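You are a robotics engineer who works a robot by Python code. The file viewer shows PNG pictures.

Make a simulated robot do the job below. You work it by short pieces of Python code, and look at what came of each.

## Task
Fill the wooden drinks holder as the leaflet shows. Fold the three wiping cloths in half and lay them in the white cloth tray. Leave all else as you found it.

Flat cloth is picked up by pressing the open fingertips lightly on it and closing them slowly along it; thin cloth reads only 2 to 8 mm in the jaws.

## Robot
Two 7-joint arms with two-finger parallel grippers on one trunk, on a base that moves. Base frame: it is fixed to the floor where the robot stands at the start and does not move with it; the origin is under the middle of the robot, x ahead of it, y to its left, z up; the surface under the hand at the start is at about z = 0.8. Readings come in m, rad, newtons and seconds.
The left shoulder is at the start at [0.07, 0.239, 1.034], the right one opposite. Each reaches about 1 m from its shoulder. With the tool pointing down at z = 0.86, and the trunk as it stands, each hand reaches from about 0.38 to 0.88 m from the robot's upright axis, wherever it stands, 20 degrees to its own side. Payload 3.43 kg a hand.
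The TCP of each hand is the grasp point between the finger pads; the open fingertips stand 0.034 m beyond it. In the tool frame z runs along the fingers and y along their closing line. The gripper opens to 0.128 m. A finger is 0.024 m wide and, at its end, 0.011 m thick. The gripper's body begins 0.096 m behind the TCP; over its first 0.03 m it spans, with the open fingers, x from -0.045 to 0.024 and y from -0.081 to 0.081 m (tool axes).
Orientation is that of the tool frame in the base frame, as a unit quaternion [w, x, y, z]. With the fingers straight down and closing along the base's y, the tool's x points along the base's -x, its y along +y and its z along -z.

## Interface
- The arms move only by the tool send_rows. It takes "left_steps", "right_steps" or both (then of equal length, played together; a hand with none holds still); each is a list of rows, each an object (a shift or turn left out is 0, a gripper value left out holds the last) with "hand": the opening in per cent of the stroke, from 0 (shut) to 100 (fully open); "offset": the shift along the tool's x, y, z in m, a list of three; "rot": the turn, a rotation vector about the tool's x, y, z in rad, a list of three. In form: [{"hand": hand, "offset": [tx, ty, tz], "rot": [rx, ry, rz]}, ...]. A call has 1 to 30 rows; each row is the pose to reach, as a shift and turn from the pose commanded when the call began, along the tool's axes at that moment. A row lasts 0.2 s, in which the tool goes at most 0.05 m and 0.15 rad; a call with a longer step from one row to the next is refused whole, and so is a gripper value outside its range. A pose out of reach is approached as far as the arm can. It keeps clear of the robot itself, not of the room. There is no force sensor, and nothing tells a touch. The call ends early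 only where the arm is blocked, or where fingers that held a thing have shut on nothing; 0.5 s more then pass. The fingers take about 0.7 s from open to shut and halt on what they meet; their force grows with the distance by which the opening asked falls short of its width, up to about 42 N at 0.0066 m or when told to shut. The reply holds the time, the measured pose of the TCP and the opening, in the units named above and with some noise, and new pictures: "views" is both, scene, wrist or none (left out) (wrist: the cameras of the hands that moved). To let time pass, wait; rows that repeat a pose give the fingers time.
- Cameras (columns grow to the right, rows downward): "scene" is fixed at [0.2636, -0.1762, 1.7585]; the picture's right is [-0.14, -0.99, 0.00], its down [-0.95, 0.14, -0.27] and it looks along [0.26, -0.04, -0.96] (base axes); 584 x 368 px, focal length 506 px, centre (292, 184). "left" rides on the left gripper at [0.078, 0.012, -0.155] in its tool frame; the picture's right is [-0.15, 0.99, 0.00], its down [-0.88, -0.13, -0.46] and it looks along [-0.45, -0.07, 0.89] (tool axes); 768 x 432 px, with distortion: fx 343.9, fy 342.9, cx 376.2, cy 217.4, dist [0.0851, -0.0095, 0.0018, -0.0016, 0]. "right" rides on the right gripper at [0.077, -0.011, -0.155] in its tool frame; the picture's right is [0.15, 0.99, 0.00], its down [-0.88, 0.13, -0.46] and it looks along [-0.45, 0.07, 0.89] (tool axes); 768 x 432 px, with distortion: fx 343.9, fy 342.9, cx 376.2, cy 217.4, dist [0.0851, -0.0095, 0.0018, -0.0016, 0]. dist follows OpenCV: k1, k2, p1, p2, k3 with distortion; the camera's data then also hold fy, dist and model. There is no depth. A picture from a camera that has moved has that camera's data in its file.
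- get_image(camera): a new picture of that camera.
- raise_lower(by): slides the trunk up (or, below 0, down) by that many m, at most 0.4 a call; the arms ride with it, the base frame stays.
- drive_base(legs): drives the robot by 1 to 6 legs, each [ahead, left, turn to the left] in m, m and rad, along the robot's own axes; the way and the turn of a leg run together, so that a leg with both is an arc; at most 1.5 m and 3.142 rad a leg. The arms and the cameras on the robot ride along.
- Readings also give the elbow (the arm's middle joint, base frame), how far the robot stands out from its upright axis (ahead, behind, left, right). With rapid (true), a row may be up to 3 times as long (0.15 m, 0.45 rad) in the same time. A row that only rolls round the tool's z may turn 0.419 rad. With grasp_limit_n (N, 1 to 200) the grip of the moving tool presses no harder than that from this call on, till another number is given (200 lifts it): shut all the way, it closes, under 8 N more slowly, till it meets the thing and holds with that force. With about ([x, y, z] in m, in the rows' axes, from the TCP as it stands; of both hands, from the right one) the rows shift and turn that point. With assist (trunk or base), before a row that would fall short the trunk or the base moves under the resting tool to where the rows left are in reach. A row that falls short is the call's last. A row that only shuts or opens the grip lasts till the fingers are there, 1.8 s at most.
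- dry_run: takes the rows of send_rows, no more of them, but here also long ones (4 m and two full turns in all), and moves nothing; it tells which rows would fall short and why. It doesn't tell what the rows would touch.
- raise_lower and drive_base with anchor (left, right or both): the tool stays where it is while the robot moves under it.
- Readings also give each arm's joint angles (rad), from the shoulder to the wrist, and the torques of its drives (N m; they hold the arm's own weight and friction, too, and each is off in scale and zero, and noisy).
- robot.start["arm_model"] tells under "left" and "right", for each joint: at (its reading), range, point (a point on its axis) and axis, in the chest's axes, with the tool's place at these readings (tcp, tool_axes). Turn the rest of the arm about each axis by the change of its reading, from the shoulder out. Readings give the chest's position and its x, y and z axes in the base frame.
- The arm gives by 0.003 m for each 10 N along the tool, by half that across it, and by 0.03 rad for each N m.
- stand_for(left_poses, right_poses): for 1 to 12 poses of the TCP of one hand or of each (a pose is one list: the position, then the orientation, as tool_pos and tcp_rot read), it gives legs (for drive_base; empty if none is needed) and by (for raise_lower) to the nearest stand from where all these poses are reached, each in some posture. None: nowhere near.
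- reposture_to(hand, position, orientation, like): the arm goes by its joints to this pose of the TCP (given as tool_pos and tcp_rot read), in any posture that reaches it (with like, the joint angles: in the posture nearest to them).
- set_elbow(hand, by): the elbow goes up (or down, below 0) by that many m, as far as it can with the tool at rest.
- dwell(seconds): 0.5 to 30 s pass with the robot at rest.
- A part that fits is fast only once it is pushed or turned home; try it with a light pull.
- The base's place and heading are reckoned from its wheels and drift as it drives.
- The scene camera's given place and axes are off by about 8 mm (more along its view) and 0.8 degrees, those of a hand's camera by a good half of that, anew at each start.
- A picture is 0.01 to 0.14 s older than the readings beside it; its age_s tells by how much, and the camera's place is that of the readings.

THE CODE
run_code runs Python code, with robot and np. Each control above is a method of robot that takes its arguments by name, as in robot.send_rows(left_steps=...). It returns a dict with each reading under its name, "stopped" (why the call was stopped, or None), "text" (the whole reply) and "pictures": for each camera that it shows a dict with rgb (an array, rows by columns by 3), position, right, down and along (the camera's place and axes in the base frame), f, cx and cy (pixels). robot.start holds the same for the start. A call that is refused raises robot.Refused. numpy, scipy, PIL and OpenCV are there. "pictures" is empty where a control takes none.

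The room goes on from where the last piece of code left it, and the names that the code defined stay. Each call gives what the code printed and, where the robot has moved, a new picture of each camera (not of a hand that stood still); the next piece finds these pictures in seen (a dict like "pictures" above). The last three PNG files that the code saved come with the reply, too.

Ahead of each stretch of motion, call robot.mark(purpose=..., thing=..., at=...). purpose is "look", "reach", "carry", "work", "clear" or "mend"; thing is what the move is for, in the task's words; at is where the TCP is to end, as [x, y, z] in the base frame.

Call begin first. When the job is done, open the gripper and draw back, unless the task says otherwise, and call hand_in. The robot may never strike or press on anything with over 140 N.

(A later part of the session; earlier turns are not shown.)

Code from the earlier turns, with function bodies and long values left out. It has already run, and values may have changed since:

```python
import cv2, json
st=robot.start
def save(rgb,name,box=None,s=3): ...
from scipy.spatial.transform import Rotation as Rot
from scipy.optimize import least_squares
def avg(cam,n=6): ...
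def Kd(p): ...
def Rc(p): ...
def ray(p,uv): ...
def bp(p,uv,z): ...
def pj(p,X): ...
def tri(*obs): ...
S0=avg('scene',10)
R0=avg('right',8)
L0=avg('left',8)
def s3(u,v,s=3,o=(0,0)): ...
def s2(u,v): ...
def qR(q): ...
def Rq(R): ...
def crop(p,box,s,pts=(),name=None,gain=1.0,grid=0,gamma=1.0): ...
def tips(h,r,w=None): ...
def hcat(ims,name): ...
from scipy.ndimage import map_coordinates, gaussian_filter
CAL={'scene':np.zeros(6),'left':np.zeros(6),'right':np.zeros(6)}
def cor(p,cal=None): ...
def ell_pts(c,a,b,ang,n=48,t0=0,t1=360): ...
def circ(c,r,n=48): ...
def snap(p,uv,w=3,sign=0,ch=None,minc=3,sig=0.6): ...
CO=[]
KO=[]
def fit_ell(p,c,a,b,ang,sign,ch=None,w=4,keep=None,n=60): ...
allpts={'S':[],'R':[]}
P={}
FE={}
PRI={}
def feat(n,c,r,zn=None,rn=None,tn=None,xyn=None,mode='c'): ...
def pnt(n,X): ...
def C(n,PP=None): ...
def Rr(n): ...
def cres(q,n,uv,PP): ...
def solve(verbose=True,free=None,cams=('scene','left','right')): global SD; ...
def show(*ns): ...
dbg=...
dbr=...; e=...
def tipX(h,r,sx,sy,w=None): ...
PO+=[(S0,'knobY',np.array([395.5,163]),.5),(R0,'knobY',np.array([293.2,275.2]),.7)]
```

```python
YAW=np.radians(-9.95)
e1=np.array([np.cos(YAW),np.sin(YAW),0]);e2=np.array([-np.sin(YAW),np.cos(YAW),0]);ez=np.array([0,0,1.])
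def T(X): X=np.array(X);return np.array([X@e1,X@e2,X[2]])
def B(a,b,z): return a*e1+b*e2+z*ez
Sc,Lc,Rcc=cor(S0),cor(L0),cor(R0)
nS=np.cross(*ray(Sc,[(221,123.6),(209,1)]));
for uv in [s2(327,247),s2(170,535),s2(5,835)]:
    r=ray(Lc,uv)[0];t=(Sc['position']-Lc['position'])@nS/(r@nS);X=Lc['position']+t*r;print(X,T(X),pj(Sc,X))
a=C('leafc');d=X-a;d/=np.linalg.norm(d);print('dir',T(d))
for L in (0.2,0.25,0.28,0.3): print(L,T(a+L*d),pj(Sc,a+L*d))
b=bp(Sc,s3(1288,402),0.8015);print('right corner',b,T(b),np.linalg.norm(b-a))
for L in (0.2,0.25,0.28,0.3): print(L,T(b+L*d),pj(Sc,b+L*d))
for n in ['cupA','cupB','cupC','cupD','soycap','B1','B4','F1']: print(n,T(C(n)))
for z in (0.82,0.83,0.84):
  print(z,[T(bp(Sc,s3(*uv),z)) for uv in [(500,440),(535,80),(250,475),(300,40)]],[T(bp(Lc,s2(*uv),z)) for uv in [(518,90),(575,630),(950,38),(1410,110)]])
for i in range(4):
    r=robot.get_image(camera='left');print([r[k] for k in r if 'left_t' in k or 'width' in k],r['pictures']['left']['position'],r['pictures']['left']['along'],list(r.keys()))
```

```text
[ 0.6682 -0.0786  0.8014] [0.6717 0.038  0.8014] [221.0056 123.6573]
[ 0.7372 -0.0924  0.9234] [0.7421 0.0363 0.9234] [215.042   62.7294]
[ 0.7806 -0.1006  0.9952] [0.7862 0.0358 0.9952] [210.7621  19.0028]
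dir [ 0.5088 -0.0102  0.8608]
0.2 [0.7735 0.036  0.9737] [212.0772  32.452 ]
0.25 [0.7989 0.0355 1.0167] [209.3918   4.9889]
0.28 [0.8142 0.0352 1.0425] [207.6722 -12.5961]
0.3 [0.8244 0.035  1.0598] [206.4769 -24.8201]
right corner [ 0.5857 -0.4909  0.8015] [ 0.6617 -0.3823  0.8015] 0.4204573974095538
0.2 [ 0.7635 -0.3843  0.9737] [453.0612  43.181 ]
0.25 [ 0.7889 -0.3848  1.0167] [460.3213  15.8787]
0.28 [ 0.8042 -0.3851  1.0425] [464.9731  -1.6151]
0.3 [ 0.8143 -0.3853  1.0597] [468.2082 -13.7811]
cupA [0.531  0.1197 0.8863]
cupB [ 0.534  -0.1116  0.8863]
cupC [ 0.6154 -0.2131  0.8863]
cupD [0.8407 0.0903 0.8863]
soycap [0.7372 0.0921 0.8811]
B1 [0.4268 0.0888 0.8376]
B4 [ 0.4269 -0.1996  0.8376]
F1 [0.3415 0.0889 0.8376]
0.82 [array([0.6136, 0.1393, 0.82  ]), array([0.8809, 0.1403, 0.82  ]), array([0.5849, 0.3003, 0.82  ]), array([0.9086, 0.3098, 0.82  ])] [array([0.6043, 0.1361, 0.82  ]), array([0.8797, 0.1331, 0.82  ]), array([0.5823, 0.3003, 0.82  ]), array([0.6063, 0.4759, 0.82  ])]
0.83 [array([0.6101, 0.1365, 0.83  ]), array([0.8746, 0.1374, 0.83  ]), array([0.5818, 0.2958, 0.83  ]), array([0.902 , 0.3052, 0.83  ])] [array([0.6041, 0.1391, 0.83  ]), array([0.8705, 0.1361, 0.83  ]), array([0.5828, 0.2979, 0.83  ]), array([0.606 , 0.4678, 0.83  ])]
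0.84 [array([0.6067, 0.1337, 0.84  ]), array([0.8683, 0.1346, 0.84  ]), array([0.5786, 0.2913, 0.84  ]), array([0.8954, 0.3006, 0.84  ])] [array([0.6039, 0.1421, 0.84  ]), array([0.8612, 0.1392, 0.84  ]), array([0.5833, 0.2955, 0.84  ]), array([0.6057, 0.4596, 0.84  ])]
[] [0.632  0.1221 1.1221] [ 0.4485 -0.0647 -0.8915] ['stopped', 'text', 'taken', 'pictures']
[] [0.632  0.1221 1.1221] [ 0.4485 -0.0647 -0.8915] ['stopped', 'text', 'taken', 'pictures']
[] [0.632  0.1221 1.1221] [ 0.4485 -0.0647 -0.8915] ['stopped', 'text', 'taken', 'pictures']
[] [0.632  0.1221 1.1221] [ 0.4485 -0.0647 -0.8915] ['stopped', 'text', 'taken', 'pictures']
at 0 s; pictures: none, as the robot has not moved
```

```python
from scipy.spatial.transform import Slerp
def ori(yaw,tilt=0,roll=0):
    """yaw: deg, turn of default hand (camera towards robot) about z, in table frame; tilt>0: hand leans to camera side"""
    R0_=np.array([[-1,0,0],[0,1,0],[0,0,-1.]])
    return Rot.from_euler('z',YAW+np.radians(yaw)).as_matrix()@R0_@Rot.from_euler('y',-np.radians(tilt)).as_matrix()@Rot.from_euler('x',np.radians(roll)).as_matrix()
Rdef=np.array([[-1,0,0],[0,1,0],[0,0,-1.]])
CMD={h:(np.array(st[h+'_tool_pos']),qR(st[h+'_tcp_rot'])) for h in ('left','right')}
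HAND={'left':100.,'right':100.}
LAST=st
def pct(w): return float(np.clip(w/0.128*100,0,100))
def W(p,R=None,w=None,v=0.2,b=0.04): return dict(p=np.array(p,float),R=R,w=w,v=v,b=b)
def plan(h,wps,acc=0.45,wmax=0.68,start=None,n=None):
    p0,Ra=start or CMD[h]; ps=[p0];Rs=[Ra];hs=[HAND[h]];vs=[];bs=[0]
    for w in wps:
        ps.append(w['p']);Rs.append(Rs[-1] if w['R'] is None else w['R']);hs.append(hs[-1] if w['w'] is None else pct(w['w']));vs.append(w['v']);bs.append(w['b'])
    N=len(wps);ps=np.array(ps)
    rv=[Rot.from_matrix(Rs[i].T@Rs[i+1]).as_rotvec() for i in range(N)]
    Ls=[max(np.linalg.norm(ps[i+1]-ps[i]),np.linalg.norm(rv[i])*0.1,1e-4) for i in range(N)]
    def at(i,s): return ps[i]+(ps[i+1]-ps[i])*s, Rs[i]@Rot.from_rotvec(rv[i]*s).as_matrix(), hs[i]+(hs[i+1]-hs[i])*s
    def mix(a,b,t): return a[0]+(b[0]-a[0])*t, a[1]@Rot.from_rotvec(Rot.from_matrix(a[1].T@b[1]).as_rotvec()*t).as_matrix(), a[2]+(b[2]-a[2])*t
    bl=[0]+[min(bs[i+1],Ls[i]*(.5 if i>0 else .9),Ls[i+1]*(.5 if i+1<N-1 else .9)) for i in range(N-1)]+[0]
    D=[];V=[]
    for i in range(N):
        for s in np.linspace(bl[i]/Ls[i],1-bl[i+1]/Ls[i],max(8,int(Ls[i]/0.003))): D.append(at(i,s));V.append(vs[i])
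        if i<N-1 and bl[i+1]>0:
            a=at(i,1-bl[i+1]/Ls[i]);m=at(i,1);c=at(i+1,bl[i+1]/Ls[i+1])
            for t in np.linspace(0,1,20)[1:-1]: D.append(mix(mix(a,m,t),mix(m,c,t),t));V.append(vs[i]+(vs[i+1]-vs[i])*t)
    dp=np.array([np.linalg.norm(D[i+1][0]-D[i][0]) for i in range(len(D)-1)])
    da=np.array([np.linalg.norm(Rot.from_matrix(D[i][1].T@D[i+1][1]).as_rotvec()) for i in range(len(D)-1)])
    ds=np.maximum(np.maximum(dp,da*0.2/wmax),1e-7)
    v=np.minimum(np.array(V,float),0.23);v[:-1]=np.where(da*0.2/wmax>dp,np.minimum(v[:-1],0.2),v[:-1]);v[:-1]=np.minimum(v[:-1],wmax*ds/np.maximum(da,1e-9));v[0]=min(v[0],0.03);v[-1]=min(v[-1],0.015)
    for i in range(1,len(v)): v[i]=min(v[i],np.sqrt(v[i-1]**2+2*acc*ds[i-1]))
    for i in range(len(v)-2,-1,-1): v[i]=min(v[i],np.sqrt(v[i+1]**2+2*acc*ds[i]))
    t=np.r_[0,np.cumsum(ds/(0.5*(v[1:]+v[:-1])))]
    n=max(n or 0,1,int(np.ceil(t[-1]/0.2)));out=[]
    for tt in np.linspace(0,t[-1],n+1)[1:]:
        i=min(np.searchsorted(t,tt,side='right')-1,len(t)-2);out.append(mix(D[i],D[i+1],min(1,(tt-t[i])/(t[i+1]-t[i]))))
    return out
def rows(h,poses,usehand=True):
    p0,Ra=CMD[h];o=[]
    for p,R,hd in poses:
        r={'offset':[round(float(x),5) for x in Ra.T@(p-p0)],'rot':[round(float(x),5) for x in Rot.from_matrix(Ra.T@R).as_rotvec()]}
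        if usehand and hd is not None: r['hand']=round(float(np.clip(hd,0,100)),2)
        o.append(r)
    return o
def meas(h,r=None):
    r=r or LAST; return np.array(r[h+'_tool_pos']),qR(r[h+'_tcp_rot'])
def rep(h):
    p,R=meas(h)
    print(h,'pos',p,'T',T(p),'err mm',np.round(1000*(p-CMD[h][0]),1),'rot err',np.round(Rot.from_matrix(R@CMD[h][1].T).as_rotvec(),3),'w',LAST[h+'_width'],'\n   q',LAST[h+'_joint angles'],'tq',LAST[h+'_joint torques'],'elb',LAST[h+'_elbow'],'chest',LAST['chest position'],'t',LAST['time'])
def play(tr,**kw):
    global LAST
    n=max(len(v) for v in tr.values());tr={h:v+[v[-1]]*(n-len(v)) for h,v in tr.items()}
    k=int(np.ceil(n/30));m=int(np.ceil(n/k))
    for i in range(0,n,m):
        a={h+'_steps':rows(h,v[i:i+m],usehand=any(abs(x[2]-HAND[h])>1e-6 for x in v[i:i+m])) for h,v in tr.items()}
        LAST=robot.send_rows(**a,**kw)
        for h,v in tr.items(): CMD[h]=v[i:i+m][-1][:2];HAND[h]=v[i:i+m][-1][2]
        bad=LAST['stopped'] or any(np.linalg.norm(meas(h)[0]-CMD[h][0])>0.012 for h in tr)
        if bad:
            print('STOPPED',LAST['text'])
            for h in tr: rep(h)
            raise RuntimeError('stopped')
    print('rows',n)
    for h in tr: rep(h)
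    return LAST
def go(h,*wps,**kw): return play({h:plan(h,list(wps))},**kw)
def grip(h,w,f=None):
    kw={} if f is None else {'grasp_limit_n':f}
    return play({h:[(CMD[h][0],CMD[h][1],pct(w))]},**kw)
def dry(h,poses):
    r=robot.dry_run(**{h+'_steps':rows(h,[(p,R,None) for p,R in poses])});print(r['text']);return r
def mark(purpose,thing,at): robot.mark(purpose=purpose,thing=thing,at=[round(float(x),4) for x in at])
RD=ori(-90,20);print(RD, T(RD[:,0]),T(RD[:,2]))
gD=np.r_[C('cupD')[:2],0.866]-0.014*RD[:,2];preD=gD-0.09*RD[:,2]
off=gD-np.r_[C('cupD')[:2],0]
b2=np.r_[C('B2')[:2],0]+off
dry('left',[(preD,RD),(gD,RD),(gD+[0,0,.11],RD),(b2+[0,0,.1],RD),(b2,RD)])
Rz=ori(0)
dry('right',[(np.r_[C('cupC')[:2],.96],Rz),(np.r_[C('cupC')[:2],.88],Rz),(np.r_[C('B4')[:2],.94],Rz),(np.r_[C('B4')[:2],.88],Rz),(np.r_[C('B3')[:2],.88],Rz),(np.r_[C('B1')[:2],.92],Rz),(np.r_[C('F2')[:2],.9],Rz),(np.r_[C('F3')[:2],.9],Rz),(np.r_[C('F4')[:2],.9],Rz)])
```

```text
[[ 0.1624  0.985  -0.0591]
 [ 0.9256 -0.1728 -0.3369]
 [-0.342   0.     -0.9397]] [-0.      0.9397 -0.342 ] [-0.     -0.342  -0.9397]
left hand would fall short: row 1, 2, 3, 4 (row 1: the arm is stretched; short by 0.055 m and 0.489 rad; another posture of the arm reaches the last pose; with assist the robot looks for a place from which the rows are in reach)
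right hand would fall short: row 8, 9 (row 8: joint 4 at its end (1 is at the shoulder); short by 0.061 m and 0.0 rad; the last pose is in reach with the trunk moved by -0.15 m; with assist the robot looks for a place from which the rows are in reach)
at 0 s; pictures: scene
```

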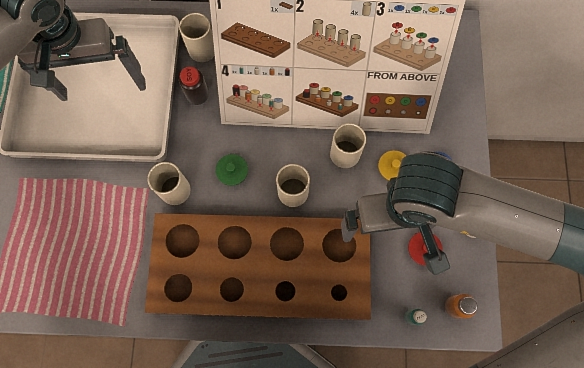

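```python
AM=st['arm_model']
def chest(r=None):
    r=r or LAST; return np.array(r['chest position']),np.array(r['chest axes']).T
def fk(h,q,ch=None):
    m=AM[h];R=np.eye(3);t=np.zeros(3);pts=[]
    for i in range(7):
        a=np.array(m['axis'][i]);a=a/np.linalg.norm(a);p=np.array(m['point'][i]);pts.append(R@p+t)
        Ri=Rot.from_rotvec(a*(q[i]-m['at'][i])).as_matrix();t=R@(p-Ri@p)+t;R=R@Ri
    cp,cR=ch or chest()
    return cR@(R@np.array(m['tcp'])+t)+cp, cR@R@np.array(m['tool_axes']).T, np.array(pts)@cR.T+cp
print(fk('left',st['left_joint angles'])[:2])
def ik(h,p,R,q0,ch=None,wq=0.002):
    rg=np.array(AM[h]['range']);q0=np.clip(q0,rg[:,0]+.021,rg[:,1]-.021)
    def f(q):
        a,Ra,_=fk(h,q,ch);return np.r_[a-p,0.2*Rot.from_matrix(Ra@R.T).as_rotvec(),wq*(q-q0)]
    s=least_squares(f,q0,bounds=(rg[:,0]+.02,rg[:,1]-.02));return s.x,np.linalg.norm(s.fun[:6])
def handpts(w):
    o=[]
    for s in(-1,1):
        for z in np.linspace(-0.096,0.034,14):
            th=0.011+(0.034-z)*0.13
            for x in(-.013,0,.013):
                for y in (w/2,w/2+th): o.append([x,s*y,z])
    for z in (-.096,-.11,-.126,-.15):
        for x in np.linspace(-.045,.024,5):
            for y in np.linspace(-.085,.085,9): o.append([x,y,z])
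    for z in (-.17,-.2,-.23,-.26,-.29):
        for t in np.linspace(0,6.28,12): o.append([.06*np.cos(t),.06*np.sin(t),z])
    for x in (.06,.1):
        for y in(-.035,.035):
            for z in(-.14,-.19): o.append([x,y,z])
    return np.array(o)
def clear_leaf(X):
    t=np.c_[X@e1,X@e2,X[:,2]]
    up=(t[:,0]-.6717)*-.8608+(t[:,2]-.8014)*.5088
    d=np.c_[np.maximum(t[:,1]-.038,0),np.maximum(up,0),np.maximum(t[:,2]-1.062,0)]
    return np.linalg.norm(d,axis=1).min()
def clear_cyl(X,c,r,top): return np.hypot(np.maximum(np.hypot(X[:,0]-c[0],X[:,1]-c[1])-r,0),np.maximum(X[:,2]-top,0)).min()
for yaw,tilt in [(-70,45),(-60,35),(-60,40),(-60,45),(-50,35),(-50,40)]:
    R=ori(yaw,tilt);g=np.r_[C('cupD')[:2],0.866]-0.014*R[:,2]
    X=g+handpts(0.08)@R.T
    q,e=ik('left',g,R,np.array(st['left_joint angles']))
    print(yaw,tilt,'leaf',round(clear_leaf(X),3),'soy',round(clear_cyl(X,C('soycap'),.024,.882),3),q,round(e,4))
    dry('left',[(g-0.08*R[:,2],R),(g,R),(g+[0,0,.04],R),(g+B(-.08,0.02,.11),R)])
```

```text
(array([0.7047, 0.1115, 0.9701]), array([[-1.    ,  0.0012,  0.0026],
       [ 0.0013,  1.    , -0.0007],
       [-0.0026, -0.0007, -1.    ]]))
-70 45 leaf 0.013 soy 0.014 [ 1.5017  0.077  -1.2436  0.5749  1.9068 -1.222  -1.0066] 0.0001
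every row is in reach
-60 35 leaf 0.008 soy 0.015 [ 1.5654  0.0778 -1.383   0.6865  1.7891 -1.1914 -0.6716] 0.0001
every row is in reach
-60 40 leaf 0.007 soy 0.012 [ 1.5254  0.1342 -1.3387  0.7792  1.7869 -1.1231 -0.6624] 0.0001
every row is in reach
-60 45 leaf 0.007 soy 0.01 [ 1.4817  0.1792 -1.2922  0.851   1.7887 -1.0586 -0.6693] 0.0001
every row is in reach
-50 35 leaf 0.003 soy 0.018 [ 1.5752  0.135  -1.4423  0.8613  1.6965 -1.0942 -0.364 ] 0.0001
every row is in reach
-50 40 leaf 0.002 soy 0.015 [ 1.5405  0.1899 -1.4139  0.9527  1.6783 -1.0105 -0.3442] 0.0001
every row is in reach
at 0 s; pictures: scene
```

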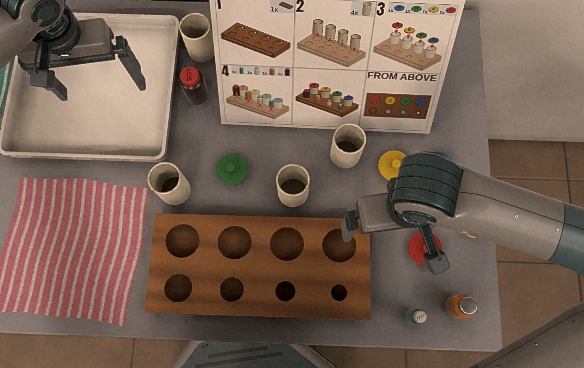

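```python
RD=ori(-68,42)
gD=np.r_[C('cupD')[:2],0.868]-0.012*RD[:,2];preD=gD-0.075*RD[:,2]
tr=plan('left',[W(preD,RD,0.084)])
print(len(tr),min(clear_leaf(p+handpts(.1)@R.T) for p,R,_ in tr),min(clear_cyl(p+handpts(h*.00128)@R.T,C('soycap'),.024,.882) for p,R,h in tr),min(clear_cyl(p+handpts(h*.00128)@R.T,C('cupD'),.031,.887) for p,R,h in tr))
r=dry('left',[(p,R) for p,R,_ in tr]+[(gD,RD),(gD+[0,0,.05],RD)])
assert 'every row' in r['text']
mark('reach','cup beside the leaflet',gD)
play({'left':tr})
def shot(cam,n=4):
    p=avg(cam,n);p['cam']=cam;return p
L1=shot('left');S1=shot('scene')
q=cor(L1)
crop(L1,(150,0,650,330),3,np.r_[pj(q,circ(C('cupD'),Rr('cupD'))),pj(q,circ(C('cupDb'),Rr('cupDb'))),pj(q,circ(C('soycap'),.02,24))],name='a.png',grid=20)
```

```text
13 0.05333107812040063 0.023736092668856776 0.03146700806093229
every row is in reach
rows 13
left pos [0.8307 0.0015 0.9339] T [0.8179 0.145  0.9339] err mm [-0.8  0.9  1.2] rot err [ 0.    -0.003  0.002] w 0.0851 
   q [1.56, 0.216, -1.216, 0.796, 1.838, -1.293, -0.826] tq [39.94, 1.68, 4.51, 1.62, 0.37, 0.5, -0.02] elb [0.495, 0.301, 1.041] chest [0.0043, -0.0014, 1.0335] t 4.3
at 4 s; pictures: scene, left, a.png
```

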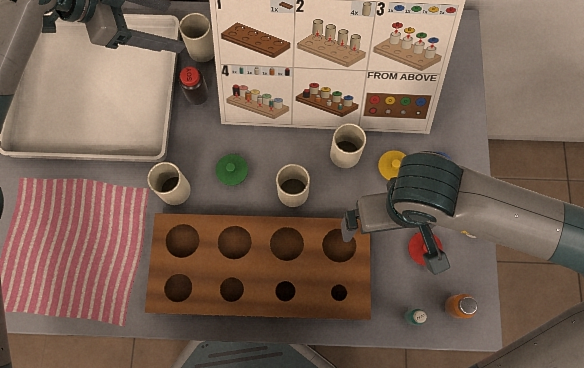

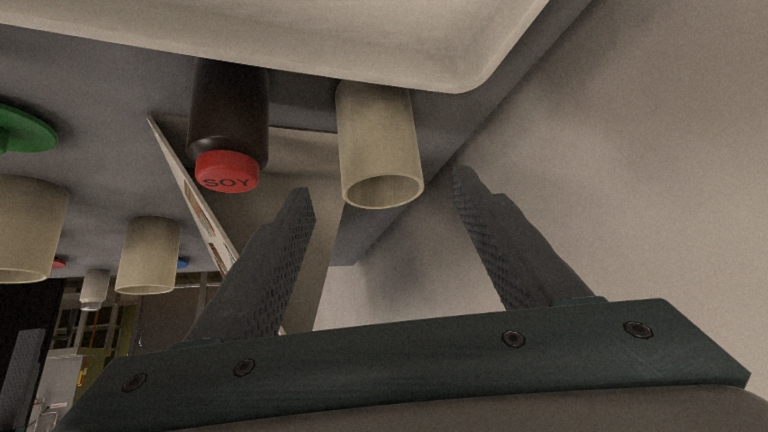

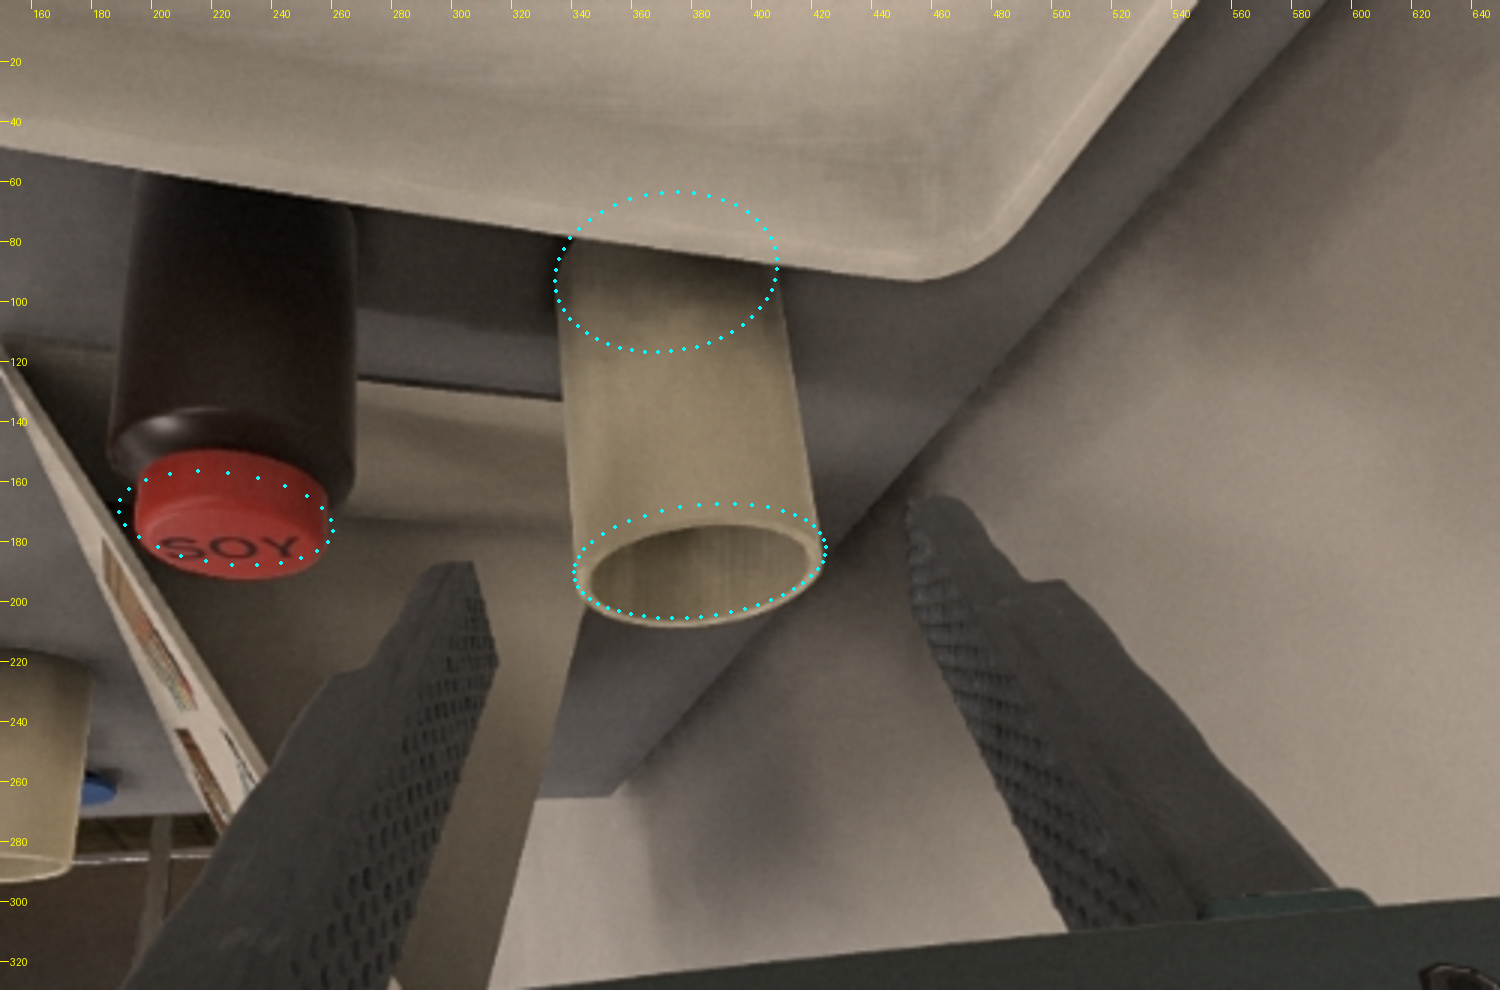

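```python
def obs(v,n,keep=None,sign=0,ch=None,w=3,wt=1.,add=True,minc=2,shift=(0,0),N=72,dz=0):
    q=cor(v);X=circ(C(n)+[0,0,dz],Rr(n),N);uv=pj(q,X)+np.array(shift)
    e,ok=snap(v,uv,w,sign,ch,minc)
    d=X[:,:2]-C(n)[:2];d/=np.linalg.norm(d,axis=1,keepdims=True);vd=C(n)[:2]-q['position'][:2];vd/=np.linalg.norm(vd)
    far=d@vd
    if keep is not None: ok&=keep(e,far)
    if add and ok.sum()>4: CO.append((v,n,e[ok],wt))
    return e[ok]
d=[]
d+=list(obs(L1,'cupD',lambda e,f:(f>-0.1)&(e[:,0]>346)&((e[:,0]<404)|(e[:,0]>412)),-1,shift=(0,2.5),w=2.5))
d+=list(obs(L1,'cupC',lambda e,f:f>0,-1,shift=(0,1),w=2.5))
d+=list(obs(L1,'cupCb',lambda e,f:f<-0.3,-1,shift=(0,1),w=2.5))
d+=list(obs(L1,'cupB',lambda e,f:f>0,-1,shift=(0,1),w=2.5))
d+=list(obs(L1,'cupBb',lambda e,f:f<-0.3,-1,shift=(0,1),w=2.5))
PO[:]=[o for o in PO if o[1]!='soycap']
feat('soy',(0.742,-0.0367,0.884),0.018)
d+=list(obs(L1,'soy',lambda e,f:(f>0),-1,ch=[1,-1,0],w=4,shift=(0,2)))
ds=list(obs(S0,'soy',lambda e,f:(f>0),-1,ch=[1,-1,0],w=3))
dl=list(obs(L0,'soy',lambda e,f:(f>0)&(e[:,0]<197),-1,ch=[1,-1,0],w=4))
dl+=list(obs(L0,'lidG',None,-1,ch=[-1,1,0],w=4))
d+=list(obs(L1,'lidG',lambda e,f:(f>0.2)&(e[:,0]>15),-1,ch=[-1,1,0],w=3))
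PO.append((L1,'leafc',np.array([148.0,115.5]),1.5))
solve()
show('B1','B2','B3','B4','cupA','cupB','cupC','cupD','cupAb','soy','lidG')
crop(L1,(0,80,450,320),3.5,d,name='a.png',grid=20);hcat([crop(L0,(20,0,260,280),3.5,dl),crop(S0,(165,50,235,115),10,ds)],'b.png')
q=cor(L1);print('wall',[T(bp(q,uv,.8)) for uv in [(590,2),(450,155),(356,263)]],'stand',[T(bp(q,uv,.8)) for uv in [(270,125),(336,132)]])
```

```text
[('scene', 'B1', 0.2), ('scene', 'B2', 0.18), ('scene', 'B3', 0.15), ('scene', 'B4', 0.19), ('scene', 'F1', 0.18), ('scene', 'F2', 0.15), ('scene', 'F3', 0.17), ('scene', 'F4', 0.18), ('right', 'B4', 0.99), ('right', 'B3', 0.28), ('right', 'B2', 0.2), ('right', 'F4', 0.5), ('right', 'F3', 0.25), ('right', 'lidR', 0.1), ('right', 'lidY', 0.14), ('scene', 'lidG', 0.18), ('scene', 'lidY', 0.13), ('scene', 'lidR', 0.11), ('scene', 'cupA', 0.17), ('scene', 'cupB', 0.25), ('scene', 'cupC', 0.29), ('scene', 'cupD', 0.12), ('scene', 'cupAb', 0.16), ('scene', 'cupBb', 0.17), ('scene', 'cupCb', 0.22), ('scene', 'cupDb', 0.19), ('right', 'cupCb', 0.26), ('right', 'cupAb', 0.28), ('right', 'cupBb', 0.3), ('left', 'cupD', 0.33), ('left', 'cupC', 0.68), ('left', 'cupCb', 2.24), ('left', 'cupB', 0.59), ('left', 'cupBb', 0.94), ('left', 'soy', 0.24), ('scene', 'soy', 0.22), ('left', 'soy', 0.11), ('left', 'lidG', 0.35), ('left', 'lidG', 0.16), ('scene', 'leafc', [0.1, -0.2]), ('left', 'leafc', [-0.3, 0.3]), ('scene', 'knobY', [0.2, -0.1]), ('right', 'knobY', [0.2, -0.0]), ('left', 'leafc', [-0.8, -1.2]), ('right', 'K', [0.2, -0.5]), ('right', 'K', [0.8, 0.5]), ('right', 'K', [-0.6, -0.5]), ('right', 'K', [-0.9, -0.0]), ('left', 'K', [1.8, -0.6]), ('left', 'K', [2.3, 0.3]), ('left', 'K', [0.1, -0.4]), ('left', 'K', [-0.1, 0.2]), ('scene', 'K', [0.2, 0.3]), ('scene', 'K', [-0.0, -0.4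]), ('scene', 'K', [-1.0, -0.3]), ('scene', 'K', [-0.2, -0.3])]
{'scene': array([-0.0029,  0.0025, -0.0003,  0.0025,  0.007 , -0.0024]), 'left': array([-0.0045, -0.0027, -0.006 ,  0.0017, -0.0037,  0.002 ]), 'right': array([-0.0005, -0.002 , -0.0019,  0.0051, -0.0042, -0.0022])}
B1 [0.4352 0.013  0.8395 0.0313] sd mm [0.5 0.6 0.7 0.1]
B2 [ 0.4185 -0.0815  0.8395  0.0313] sd mm [0.4 0.5 0.7 0.1]
B3 [ 0.4018 -0.1762  0.8395  0.0313] sd mm [0.4 0.4 0.7 0.1]
B4 [ 0.3856 -0.2705  0.8395  0.0313] sd mm [0.5 0.4 0.7 0.1]
cupA [0.5433 0.0256 0.889  0.0297] sd mm [0.4 0.4 0.3 0.2]
cupB [ 0.5065 -0.2025  0.889   0.0297] sd mm [0.4 0.3 0.3 0.2]
cupC [ 0.5686 -0.3165  0.889   0.0297] sd mm [0.4 0.4 0.3 0.2]
cupD [ 0.8428 -0.0572  0.889   0.0297] sd mm [0.3 0.5 0.3 0.2]
cupAb [0.5433 0.0256 0.8027 0.0303] sd mm [0.4 0.4 0.4 0.2]
soy [ 0.7412 -0.0365  0.886   0.0171] sd mm [0.2 0.3 0.4 0.2]
lidG [ 0.5666 -0.0892  0.8091  0.0317] sd mm [0.3 0.3 0.4 0.1]
wall [array([0.9569, 0.1895, 0.8   ]), array([0.9531, 0.0101, 0.8   ]), array([ 0.9535, -0.4652,  0.8   ])] stand [array([0.7613, 0.0361, 0.8   ]), array([0.8201, 0.0348, 0.8   ])]
at 4 s; pictures: a.png, b.png
```

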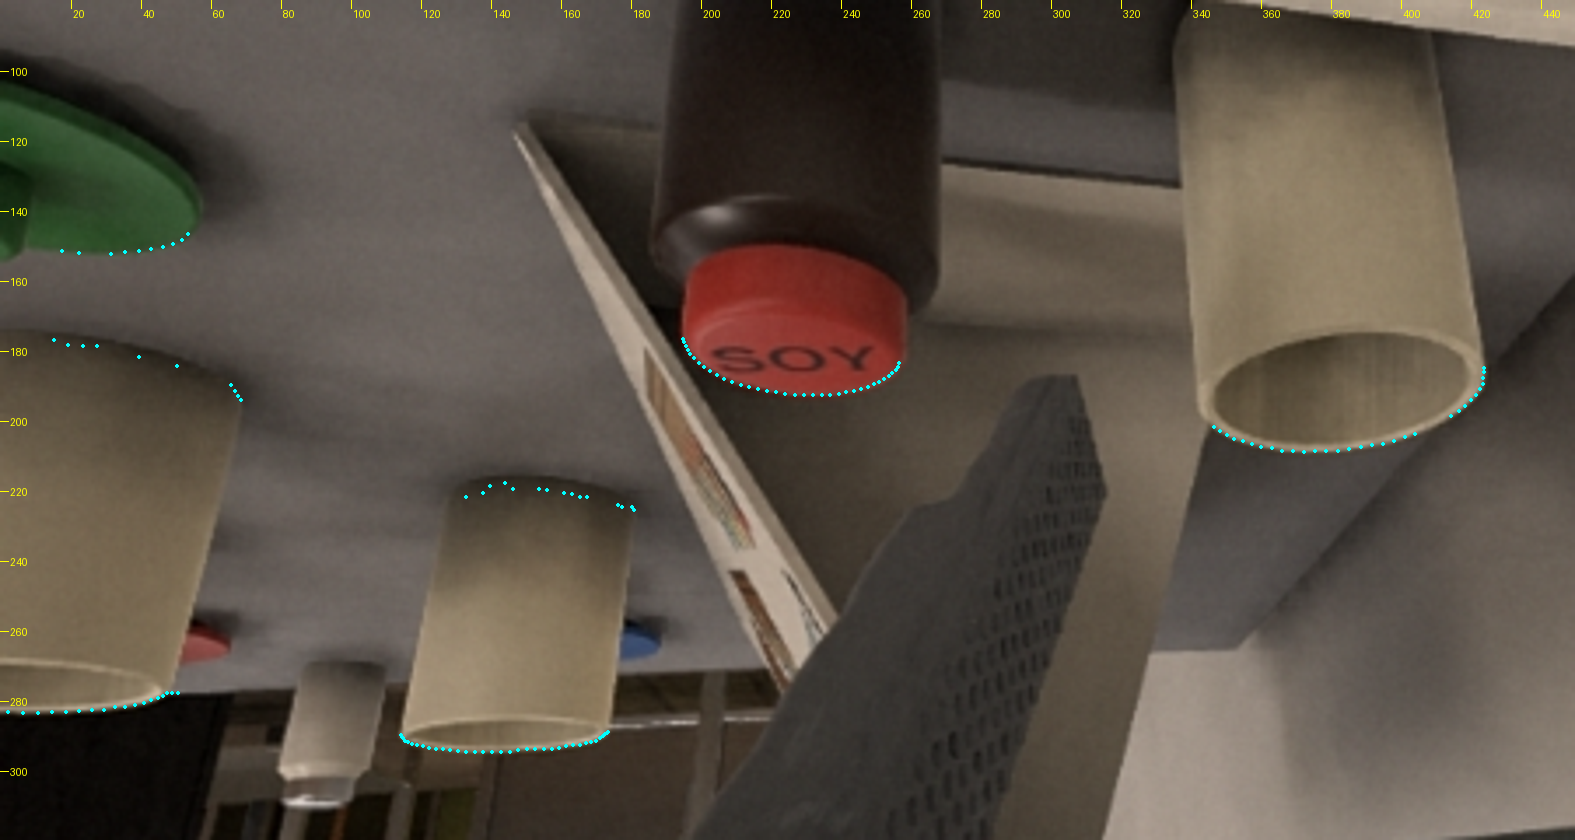

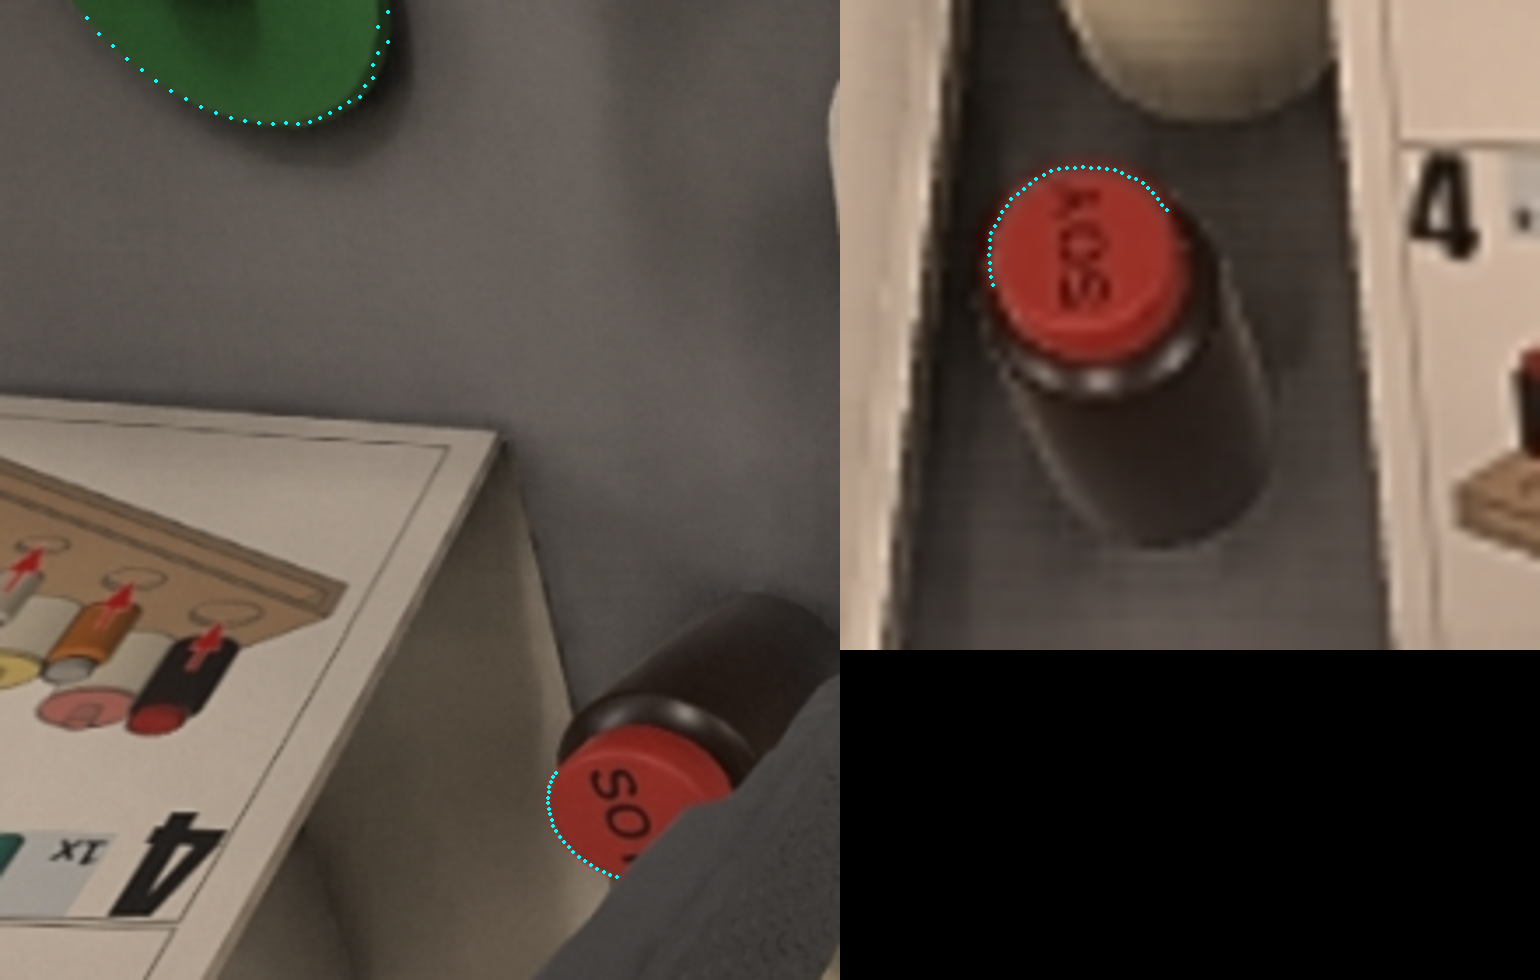

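```python
CO[:]=[o for o in CO if not(o[0] is L1 and o[1] in('cupCb','cupBb'))]
_nc={}
def nrm(v,uv):
    k=(id(uv))
    if k not in _nc:
        K,d=Kd(v);n=cv2.undistortPoints(np.array(uv,float).reshape(-1,1,2),K,d).reshape(-1,2);_nc[k]=(uv,np.c_[n,np.ones(len(n))])
    return _nc[k][1]
def cres(q,n,uv,PP):
    f=FE[n];c=C(n,PP);r=PP[f[3]];R=Rc(q)
    rr=nrm(q,uv)@R;o=q['position']
    def d(z):
        t=(z-o[2])/rr[:,2];X=o+rr*t[:,None];D=X[:,:2]-c[:2];L=np.linalg.norm(D,axis=1);D/=L[:,None]
        g=[t*(D@a[:2]-np.sum(D*rr[:,:2],1)*a[2]/rr[:,2]) for a in R[:2]]
        return (L-r)/np.hypot(*g)*q['f']
    e=d(c[2])
    if f[4]:
        e2=d(c[2]-PP[f[4]]); e=np.maximum(e,e2) if f[5]=='hole' else np.minimum(e,e2)
    return e
def cor(p,cal=None,PP=None):
    d=(CAL if cal is None else cal)[p['cam']];PP=PP or P
    if 'vn' in p: d=d+np.array([PP[p['vn']+'.%d'%i] for i in range(6)])
    if '_R' not in p:
        U,_,Vt=np.linalg.svd(Rc(p)); p['_R']=U@Vt
    R=p['_R'];q=dict(p);q.pop('_R')
    q['position']=np.array(p['position'])+R.T@d[:3]
    q['right'],q['down'],q['along']=Rot.from_rotvec(d[3:]).as_matrix()@R
    return q
def vname(v,n,sp=.0004,sr=.001):
    v['vn']='v'+n
    for i in range(6): P[v['vn']+'.%d'%i]=0.;PRI[v['vn']+'.%d'%i]=(0,sp if i<3 else sr)
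def solve(verbose=1,free=None,cams=('scene','left','right')):
    keys=[k for k in P if free is None or any(k.startswith(f) for f in free)]
    def unpack(x):
        PP=dict(P);PP.update(zip(keys,x[:len(keys)]));cal=dict(CAL)
        for i,c in enumerate(cams): cal[c]=x[len(keys)+6*i:len(keys)+6*i+6]
        return PP,cal
    idx={k:i for i,k in enumerate(keys)}
    for i,c in enumerate(cams):
        for j in range(6): idx[c+str(j)]=len(keys)+6*i+j
    def vdeps(v): return [v['cam']+str(j) for j in range(6)]+([v['vn']+'.%d'%j for j in range(6)] if 'vn' in v else [])
    blocks=[]
    for v,n,uv,w in CO: blocks.append((v,n,lambda q,PP,n=n,uv=uv:cres(q,n,uv,PP),w/0.4/np.sqrt(max(1,len(uv)/8)),vdeps(v)+list(FE[n][:5])))
    for v,n,uv,s in PO: blocks.append((v,n,lambda q,PP,n=n,uv=uv:pj(q,C(n,PP))-uv,1/s,vdeps(v)+(list(FE[n][:3]) if n in FE else [n+'.'+k for k in 'xyz'])))
    for v,X,uv,s in KO: blocks.append((v,'K',lambda q,PP,X=X,uv=uv:pj(q,X)-uv,1/s,vdeps(v)))
    blocks=[(v,n,f,w,[idx[k] for k in dp if k in idx]) for v,n,f,w,dp in blocks];blocks=[b for b in blocks if b[4]]
    x0=np.r_[[P[k] for k in keys],np.concatenate([CAL[c] for c in cams]) if cams else []]
    pm=x0.copy();ps=np.full(len(x0),.2)
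    for k,(m,s) in PRI.items():
        if k in idx: pm[idx[k]]=m;ps[idx[k]]=s
    for i,c in enumerate(cams):
        sl=slice(len(keys)+6*i,len(keys)+6*i+6);pm[sl]=0;ps[sl]=(1 if c=='scene' else .55)*np.array([.005,.005,.008,.008,.008,.008])
    def ev(x,bs):
        PP,cal=unpack(x);cache={};o=[]
        for v,n,f,w,dp in bs:
            if id(v) not in cache: cache[id(v)]=cor(v,cal,PP)
            o.append(f(cache[id(v)],PP))
        return o
    x=x0.copy()
    for it in range(8):
        E=ev(x,blocks);off=np.r_[0,np.cumsum([len(e) for e in E])];J=np.zeros((off[-1],len(x)))
        for j in range(len(x)):
            ii=[i for i,b in enumerate(blocks) if j in b[4]]
            if not ii: continue
            x2=x.copy();x2[j]+=1e-6
            for i,e in zip(ii,ev(x2,[blocks[i] for i in ii])): J[off[i]:off[i+1],j]=(e-E[i])/1e-6
        e=np.concatenate(E);w=np.concatenate([np.full(len(k),b[3]) for k,b in zip(E,blocks)])/(1+(e/1.0)**2)**.25
        H=(J*w[:,None]).T@(J*w[:,None])+np.diag(1/ps**2);g=(J*w[:,None]).T@(e*w)+(x-pm)/ps**2
        dx=-np.linalg.solve(H,g);x+=dx
        if np.abs(dx).max()<2e-5: break
    PP,cal=unpack(x);P.update(PP);CAL.update(cal)
    SD.update(zip(keys,np.sqrt(np.diag(np.linalg.inv(H)))))
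    if verbose:
        print([(b[0].get('vn',b[0]['cam']),b[1],round(float(np.sqrt(np.mean(e**2))),2)) for b,e in zip(blocks,ev(x,blocks)) if verbose>1 or np.sqrt(np.mean(e**2))>.45]);print({c:CAL[c] for c in cams})
vname(L0,'L0');vname(L1,'L1');vname(R0,'R0')
solve()
show('B1','B2','B3','B4','cupA','cupB','cupC','cupD','cupAb','soy','lidG')
```

```text
[('vR0', 'B4', 0.98), ('vR0', 'F4', 0.57), ('vL1', 'cupB', 0.46), ('vL0', 'lidG', 0.51), ('vL1', 'leafc', 1.24), ('vL0', 'K', 0.53), ('vL0', 'K', 0.71), ('scene', 'K', 0.68)]
{'scene': array([-0.0031,  0.0019, -0.0002,  0.0031,  0.0069, -0.0023]), 'left': array([-0.0035, -0.0034, -0.005 ,  0.0032, -0.0013,  0.0019]), 'right': array([-0.0003, -0.0017, -0.0012,  0.0032, -0.0035, -0.0014])}
B1 [0.4354 0.0133 0.8385 0.0313] sd mm [0.6 0.6 0.9 0.1]
B2 [ 0.4186 -0.0813  0.8385  0.0313] sd mm [0.5 0.6 0.9 0.1]
B3 [ 0.402  -0.1761  0.8385  0.0313] sd mm [0.4 0.4 0.9 0.1]
B4 [ 0.3857 -0.2704  0.8385  0.0313] sd mm [0.4 0.3 0.9 0.1]
cupA [0.5433 0.0258 0.8881 0.03  ] sd mm [0.5 0.5 0.6 0.2]
cupB [ 0.5063 -0.2024  0.8881  0.03  ] sd mm [0.5 0.4 0.6 0.2]
cupC [ 0.5688 -0.3162  0.8881  0.03  ] sd mm [0.5 0.4 0.6 0.2]
cupD [ 0.843  -0.0569  0.8881  0.03  ] sd mm [0.5 0.5 0.6 0.2]
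cupAb [0.5433 0.0258 0.801  0.0299] sd mm [0.5 0.5 0.9 0.3]
soy [ 0.7419 -0.0365  0.885   0.0172] sd mm [0.4 0.4 0.6 0.2]
lidG [ 0.5669 -0.0891  0.8083  0.0317] sd mm [0.4 0.4 0.6 0.1]
at 4 s; pictures: none, as the robot has not moved
```

```python
gD=np.r_[C('cupD')[:2],0.869]-0.012*RD[:,2]
mark('reach','cup beside the leaflet',gD)
go('left',W(gD,RD,v=0.1))
grip('left',0,25)
L2=shot('left');q=cor(L2)
crop(L2,(200,0,600,330),3.5,np.r_[pj(q,circ(C('cupD'),Rr('cupD'))),pj(q,circ(C('cupDb'),Rr('cupDb')))],name='a.png',grid=20)
```

```text
rows 5
left pos [ 0.8407 -0.0477  0.8793] T [0.8363 0.0983 0.8793] err mm [-0.6  1.3  1.4] rot err [ 0.    -0.001  0.001] w 0.0851 
   q [1.508, 0.101, -1.241, 0.667, 1.826, -1.218, -0.887] tq [40.8, 0.55, 3.67, 1.89, 0.37, 0.55, -0.05] elb [0.499, 0.252, 1.018] chest [0.0044, -0.0017, 1.0349] t 5.8
rows 1
left pos [ 0.8405 -0.0484  0.8798] T [0.8362 0.0976 0.8798] err mm [-0.8  0.6  1.9] rot err [0.002 0.001 0.002] w 0.058 
   q [1.508, 0.098, -1.241, 0.661, 1.824, -1.223, -0.887] tq [39.95, 1.71, 3.62, 1.66, 0.23, 0.4, -0.01] elb [0.499, 0.25, 1.019] chest [0.0043, -0.0016, 1.0349] t 7.3
at 7 s; pictures: scene, left, a.png
```

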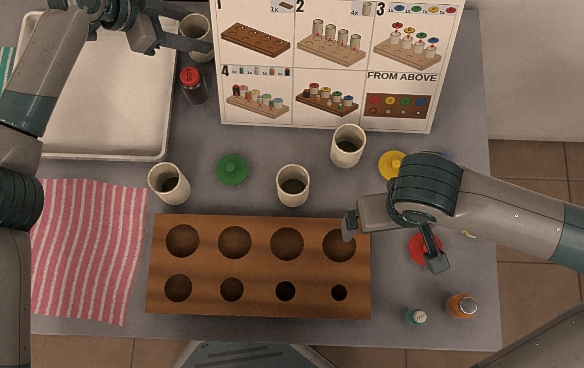

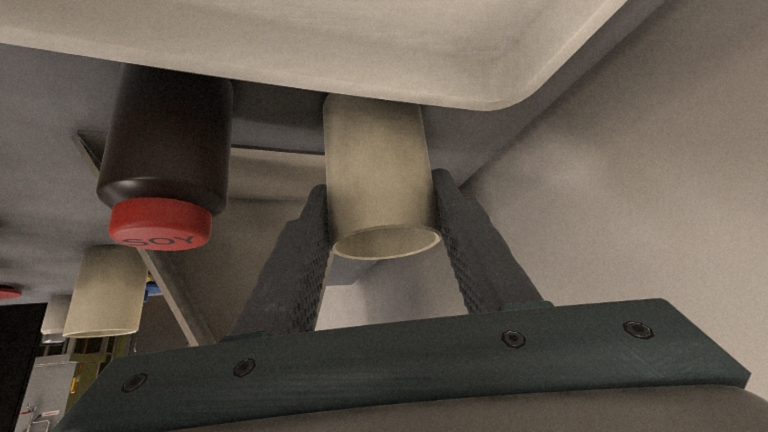

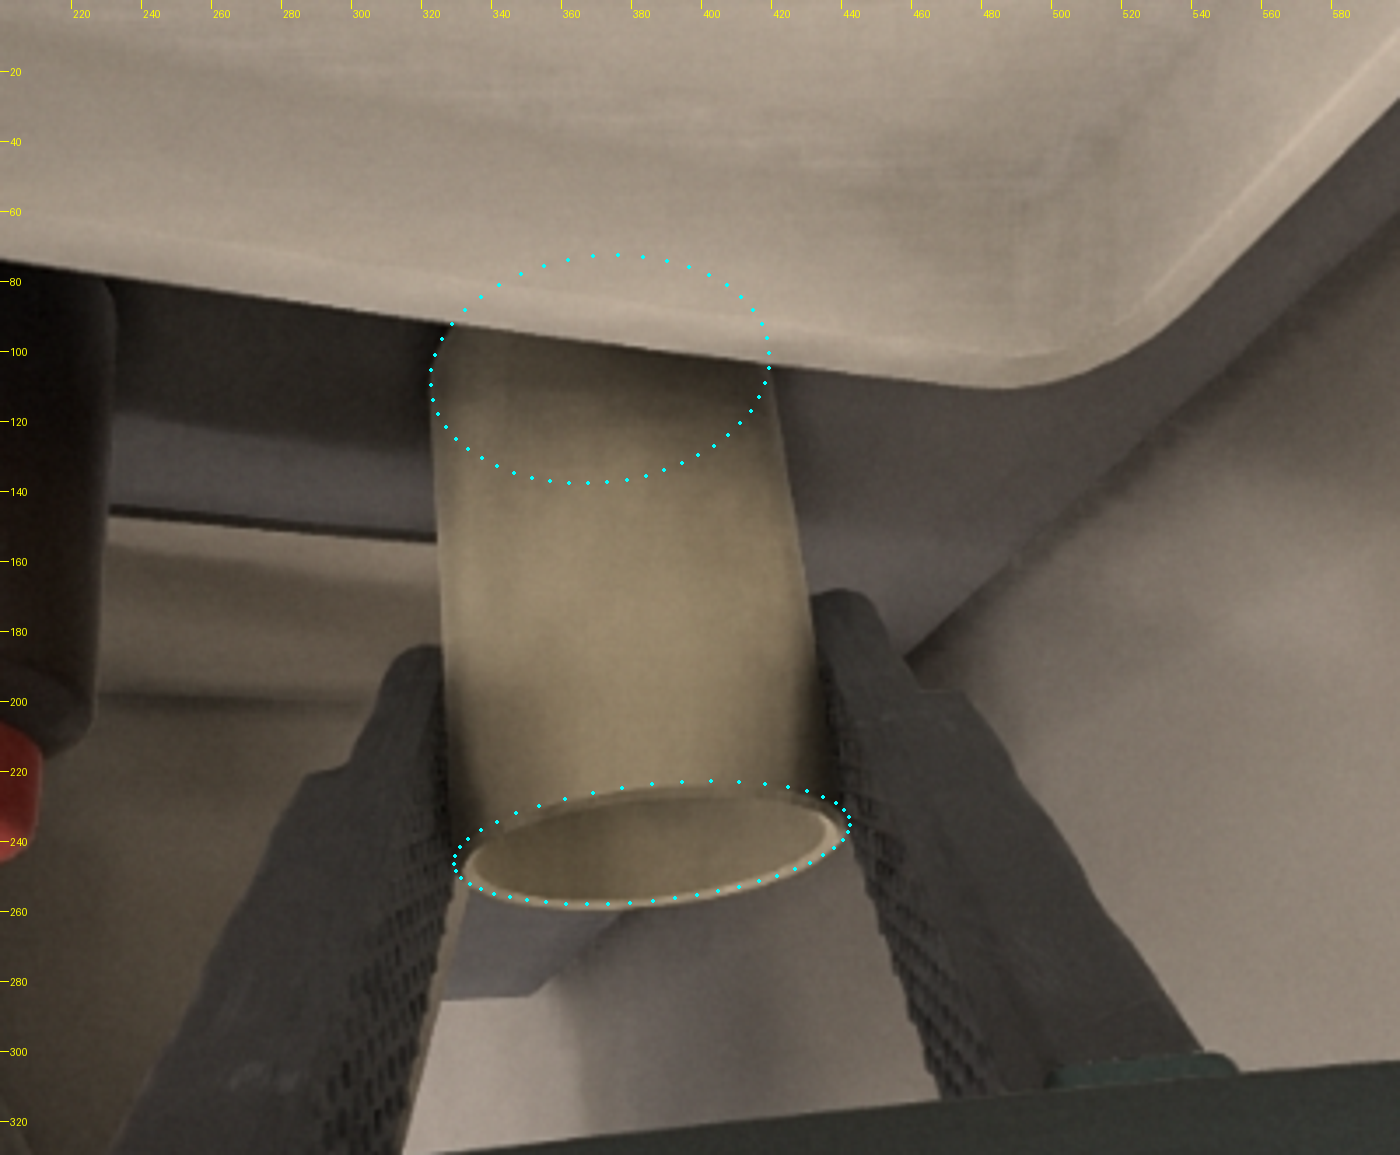

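```python
def inhand(h,X):
    p,R=meas(h);return R.T@(np.array(X)-p), R.T@ez
def tcp_for(hold,X,R): return np.array(X)-R@hold[0]
holdD=inhand('left',C('cupDb'));print(holdD)
RB=ori(-80,42)
tgt=tcp_for(holdD,np.r_[C('B2')[:2],0.853],RB)
p0=CMD['left'][0]
tr=plan('left',[W(p0+B(-0.005,0.012,0.115),v=0.15,b=0.025),W(B(0.66,0.09,p0[2]+0.115),b=.08),W(tgt+B(0.0,0,0.05),RB,b=0.05),W(tgt,v=.1)])
def cuppts(r,H):
    t=np.linspace(0,6.28,16);return np.array([[r*np.cos(a),r*np.sin(a),z] for a in t for z in (0,H/2,H)])
def check(h,tr,w,hold=None,r=.03,H=.088,obst=()):
    mins={}
    for p,R,hd in tr:
        X=p+handpts(w if hold is not None else hd*.00128)@R.T
        if hold is not None: X=np.r_[X,p+R@hold[0]+cuppts(r,H)]
        mins['leaf']=min(mins.get('leaf',9),clear_leaf(X[X@e1>.6]) if (X@e1>.6).any() else 9)
        for n,c,rr,top in obst: mins[n]=min(mins.get(n,9),clear_cyl(X,c,rr,top))
    print(len(tr),{k:round(float(v),3) for k,v in mins.items()})
    r=dry(h,[(p,R) for p,R,_ in tr[:30]]);assert 'every row' in r['text']
check('left',tr,.06,holdD,obst=[('soy',C('soy'),.024,.886),('A',C('cupA'),.03,.888),('B',C('cupB'),.03,.888)])
mark('carry','cup to the second back hole',tcp_for(holdD,np.r_[C('B2')[:2],0.806],RB))
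play({'left':tr})
L3=shot('left');S3=shot('scene')
def overlay(v,names,extra=(),box=(100,0,700,340),s=2.5,name='a.png',N=36,**kw):
    q=cor(v);pts=[pj(q,circ(C(n),Rr(n),N)) for n in names]+[pj(q,x) for x in extra]
    return crop(v,box,s,np.concatenate(pts) if pts else (),name=name,grid=20,**kw)
p,R=meas('left');cb=p+R@holdD[0]
overlay(L3,['B1','B2','B3','B4','F1','F2','F3','F4'],[circ(cb,.03,24),circ(cb+[0,0,.087],.03,24)],gamma=.7)
```

```text
(array([0.0461, 0.0007, 0.0646]), array([-0.6677, -0.0008, -0.7444]))
17 {'leaf': 0.015, 'soy': 0.026, 'A': 0.032, 'B': 0.079}
every row is in reach
rows 17
left pos [ 0.4165 -0.0716  0.9336] T [0.4226 0.0014 0.9336] err mm [-1.4  0.7  1.8] rot err [-0.002  0.001  0.002] w 0.058 
   q [1.592, 0.499, -1.34, 2.297, 1.553, -1.025, 0.281] tq [28.23, 1.34, 6.2, -2.12, -0.39, 0.76, -0.13] elb [0.461, 0.417, 1.049] chest [0.0035, -0.0012, 1.0331] t 11.2
at 11 s; pictures: scene, left, a.png
```

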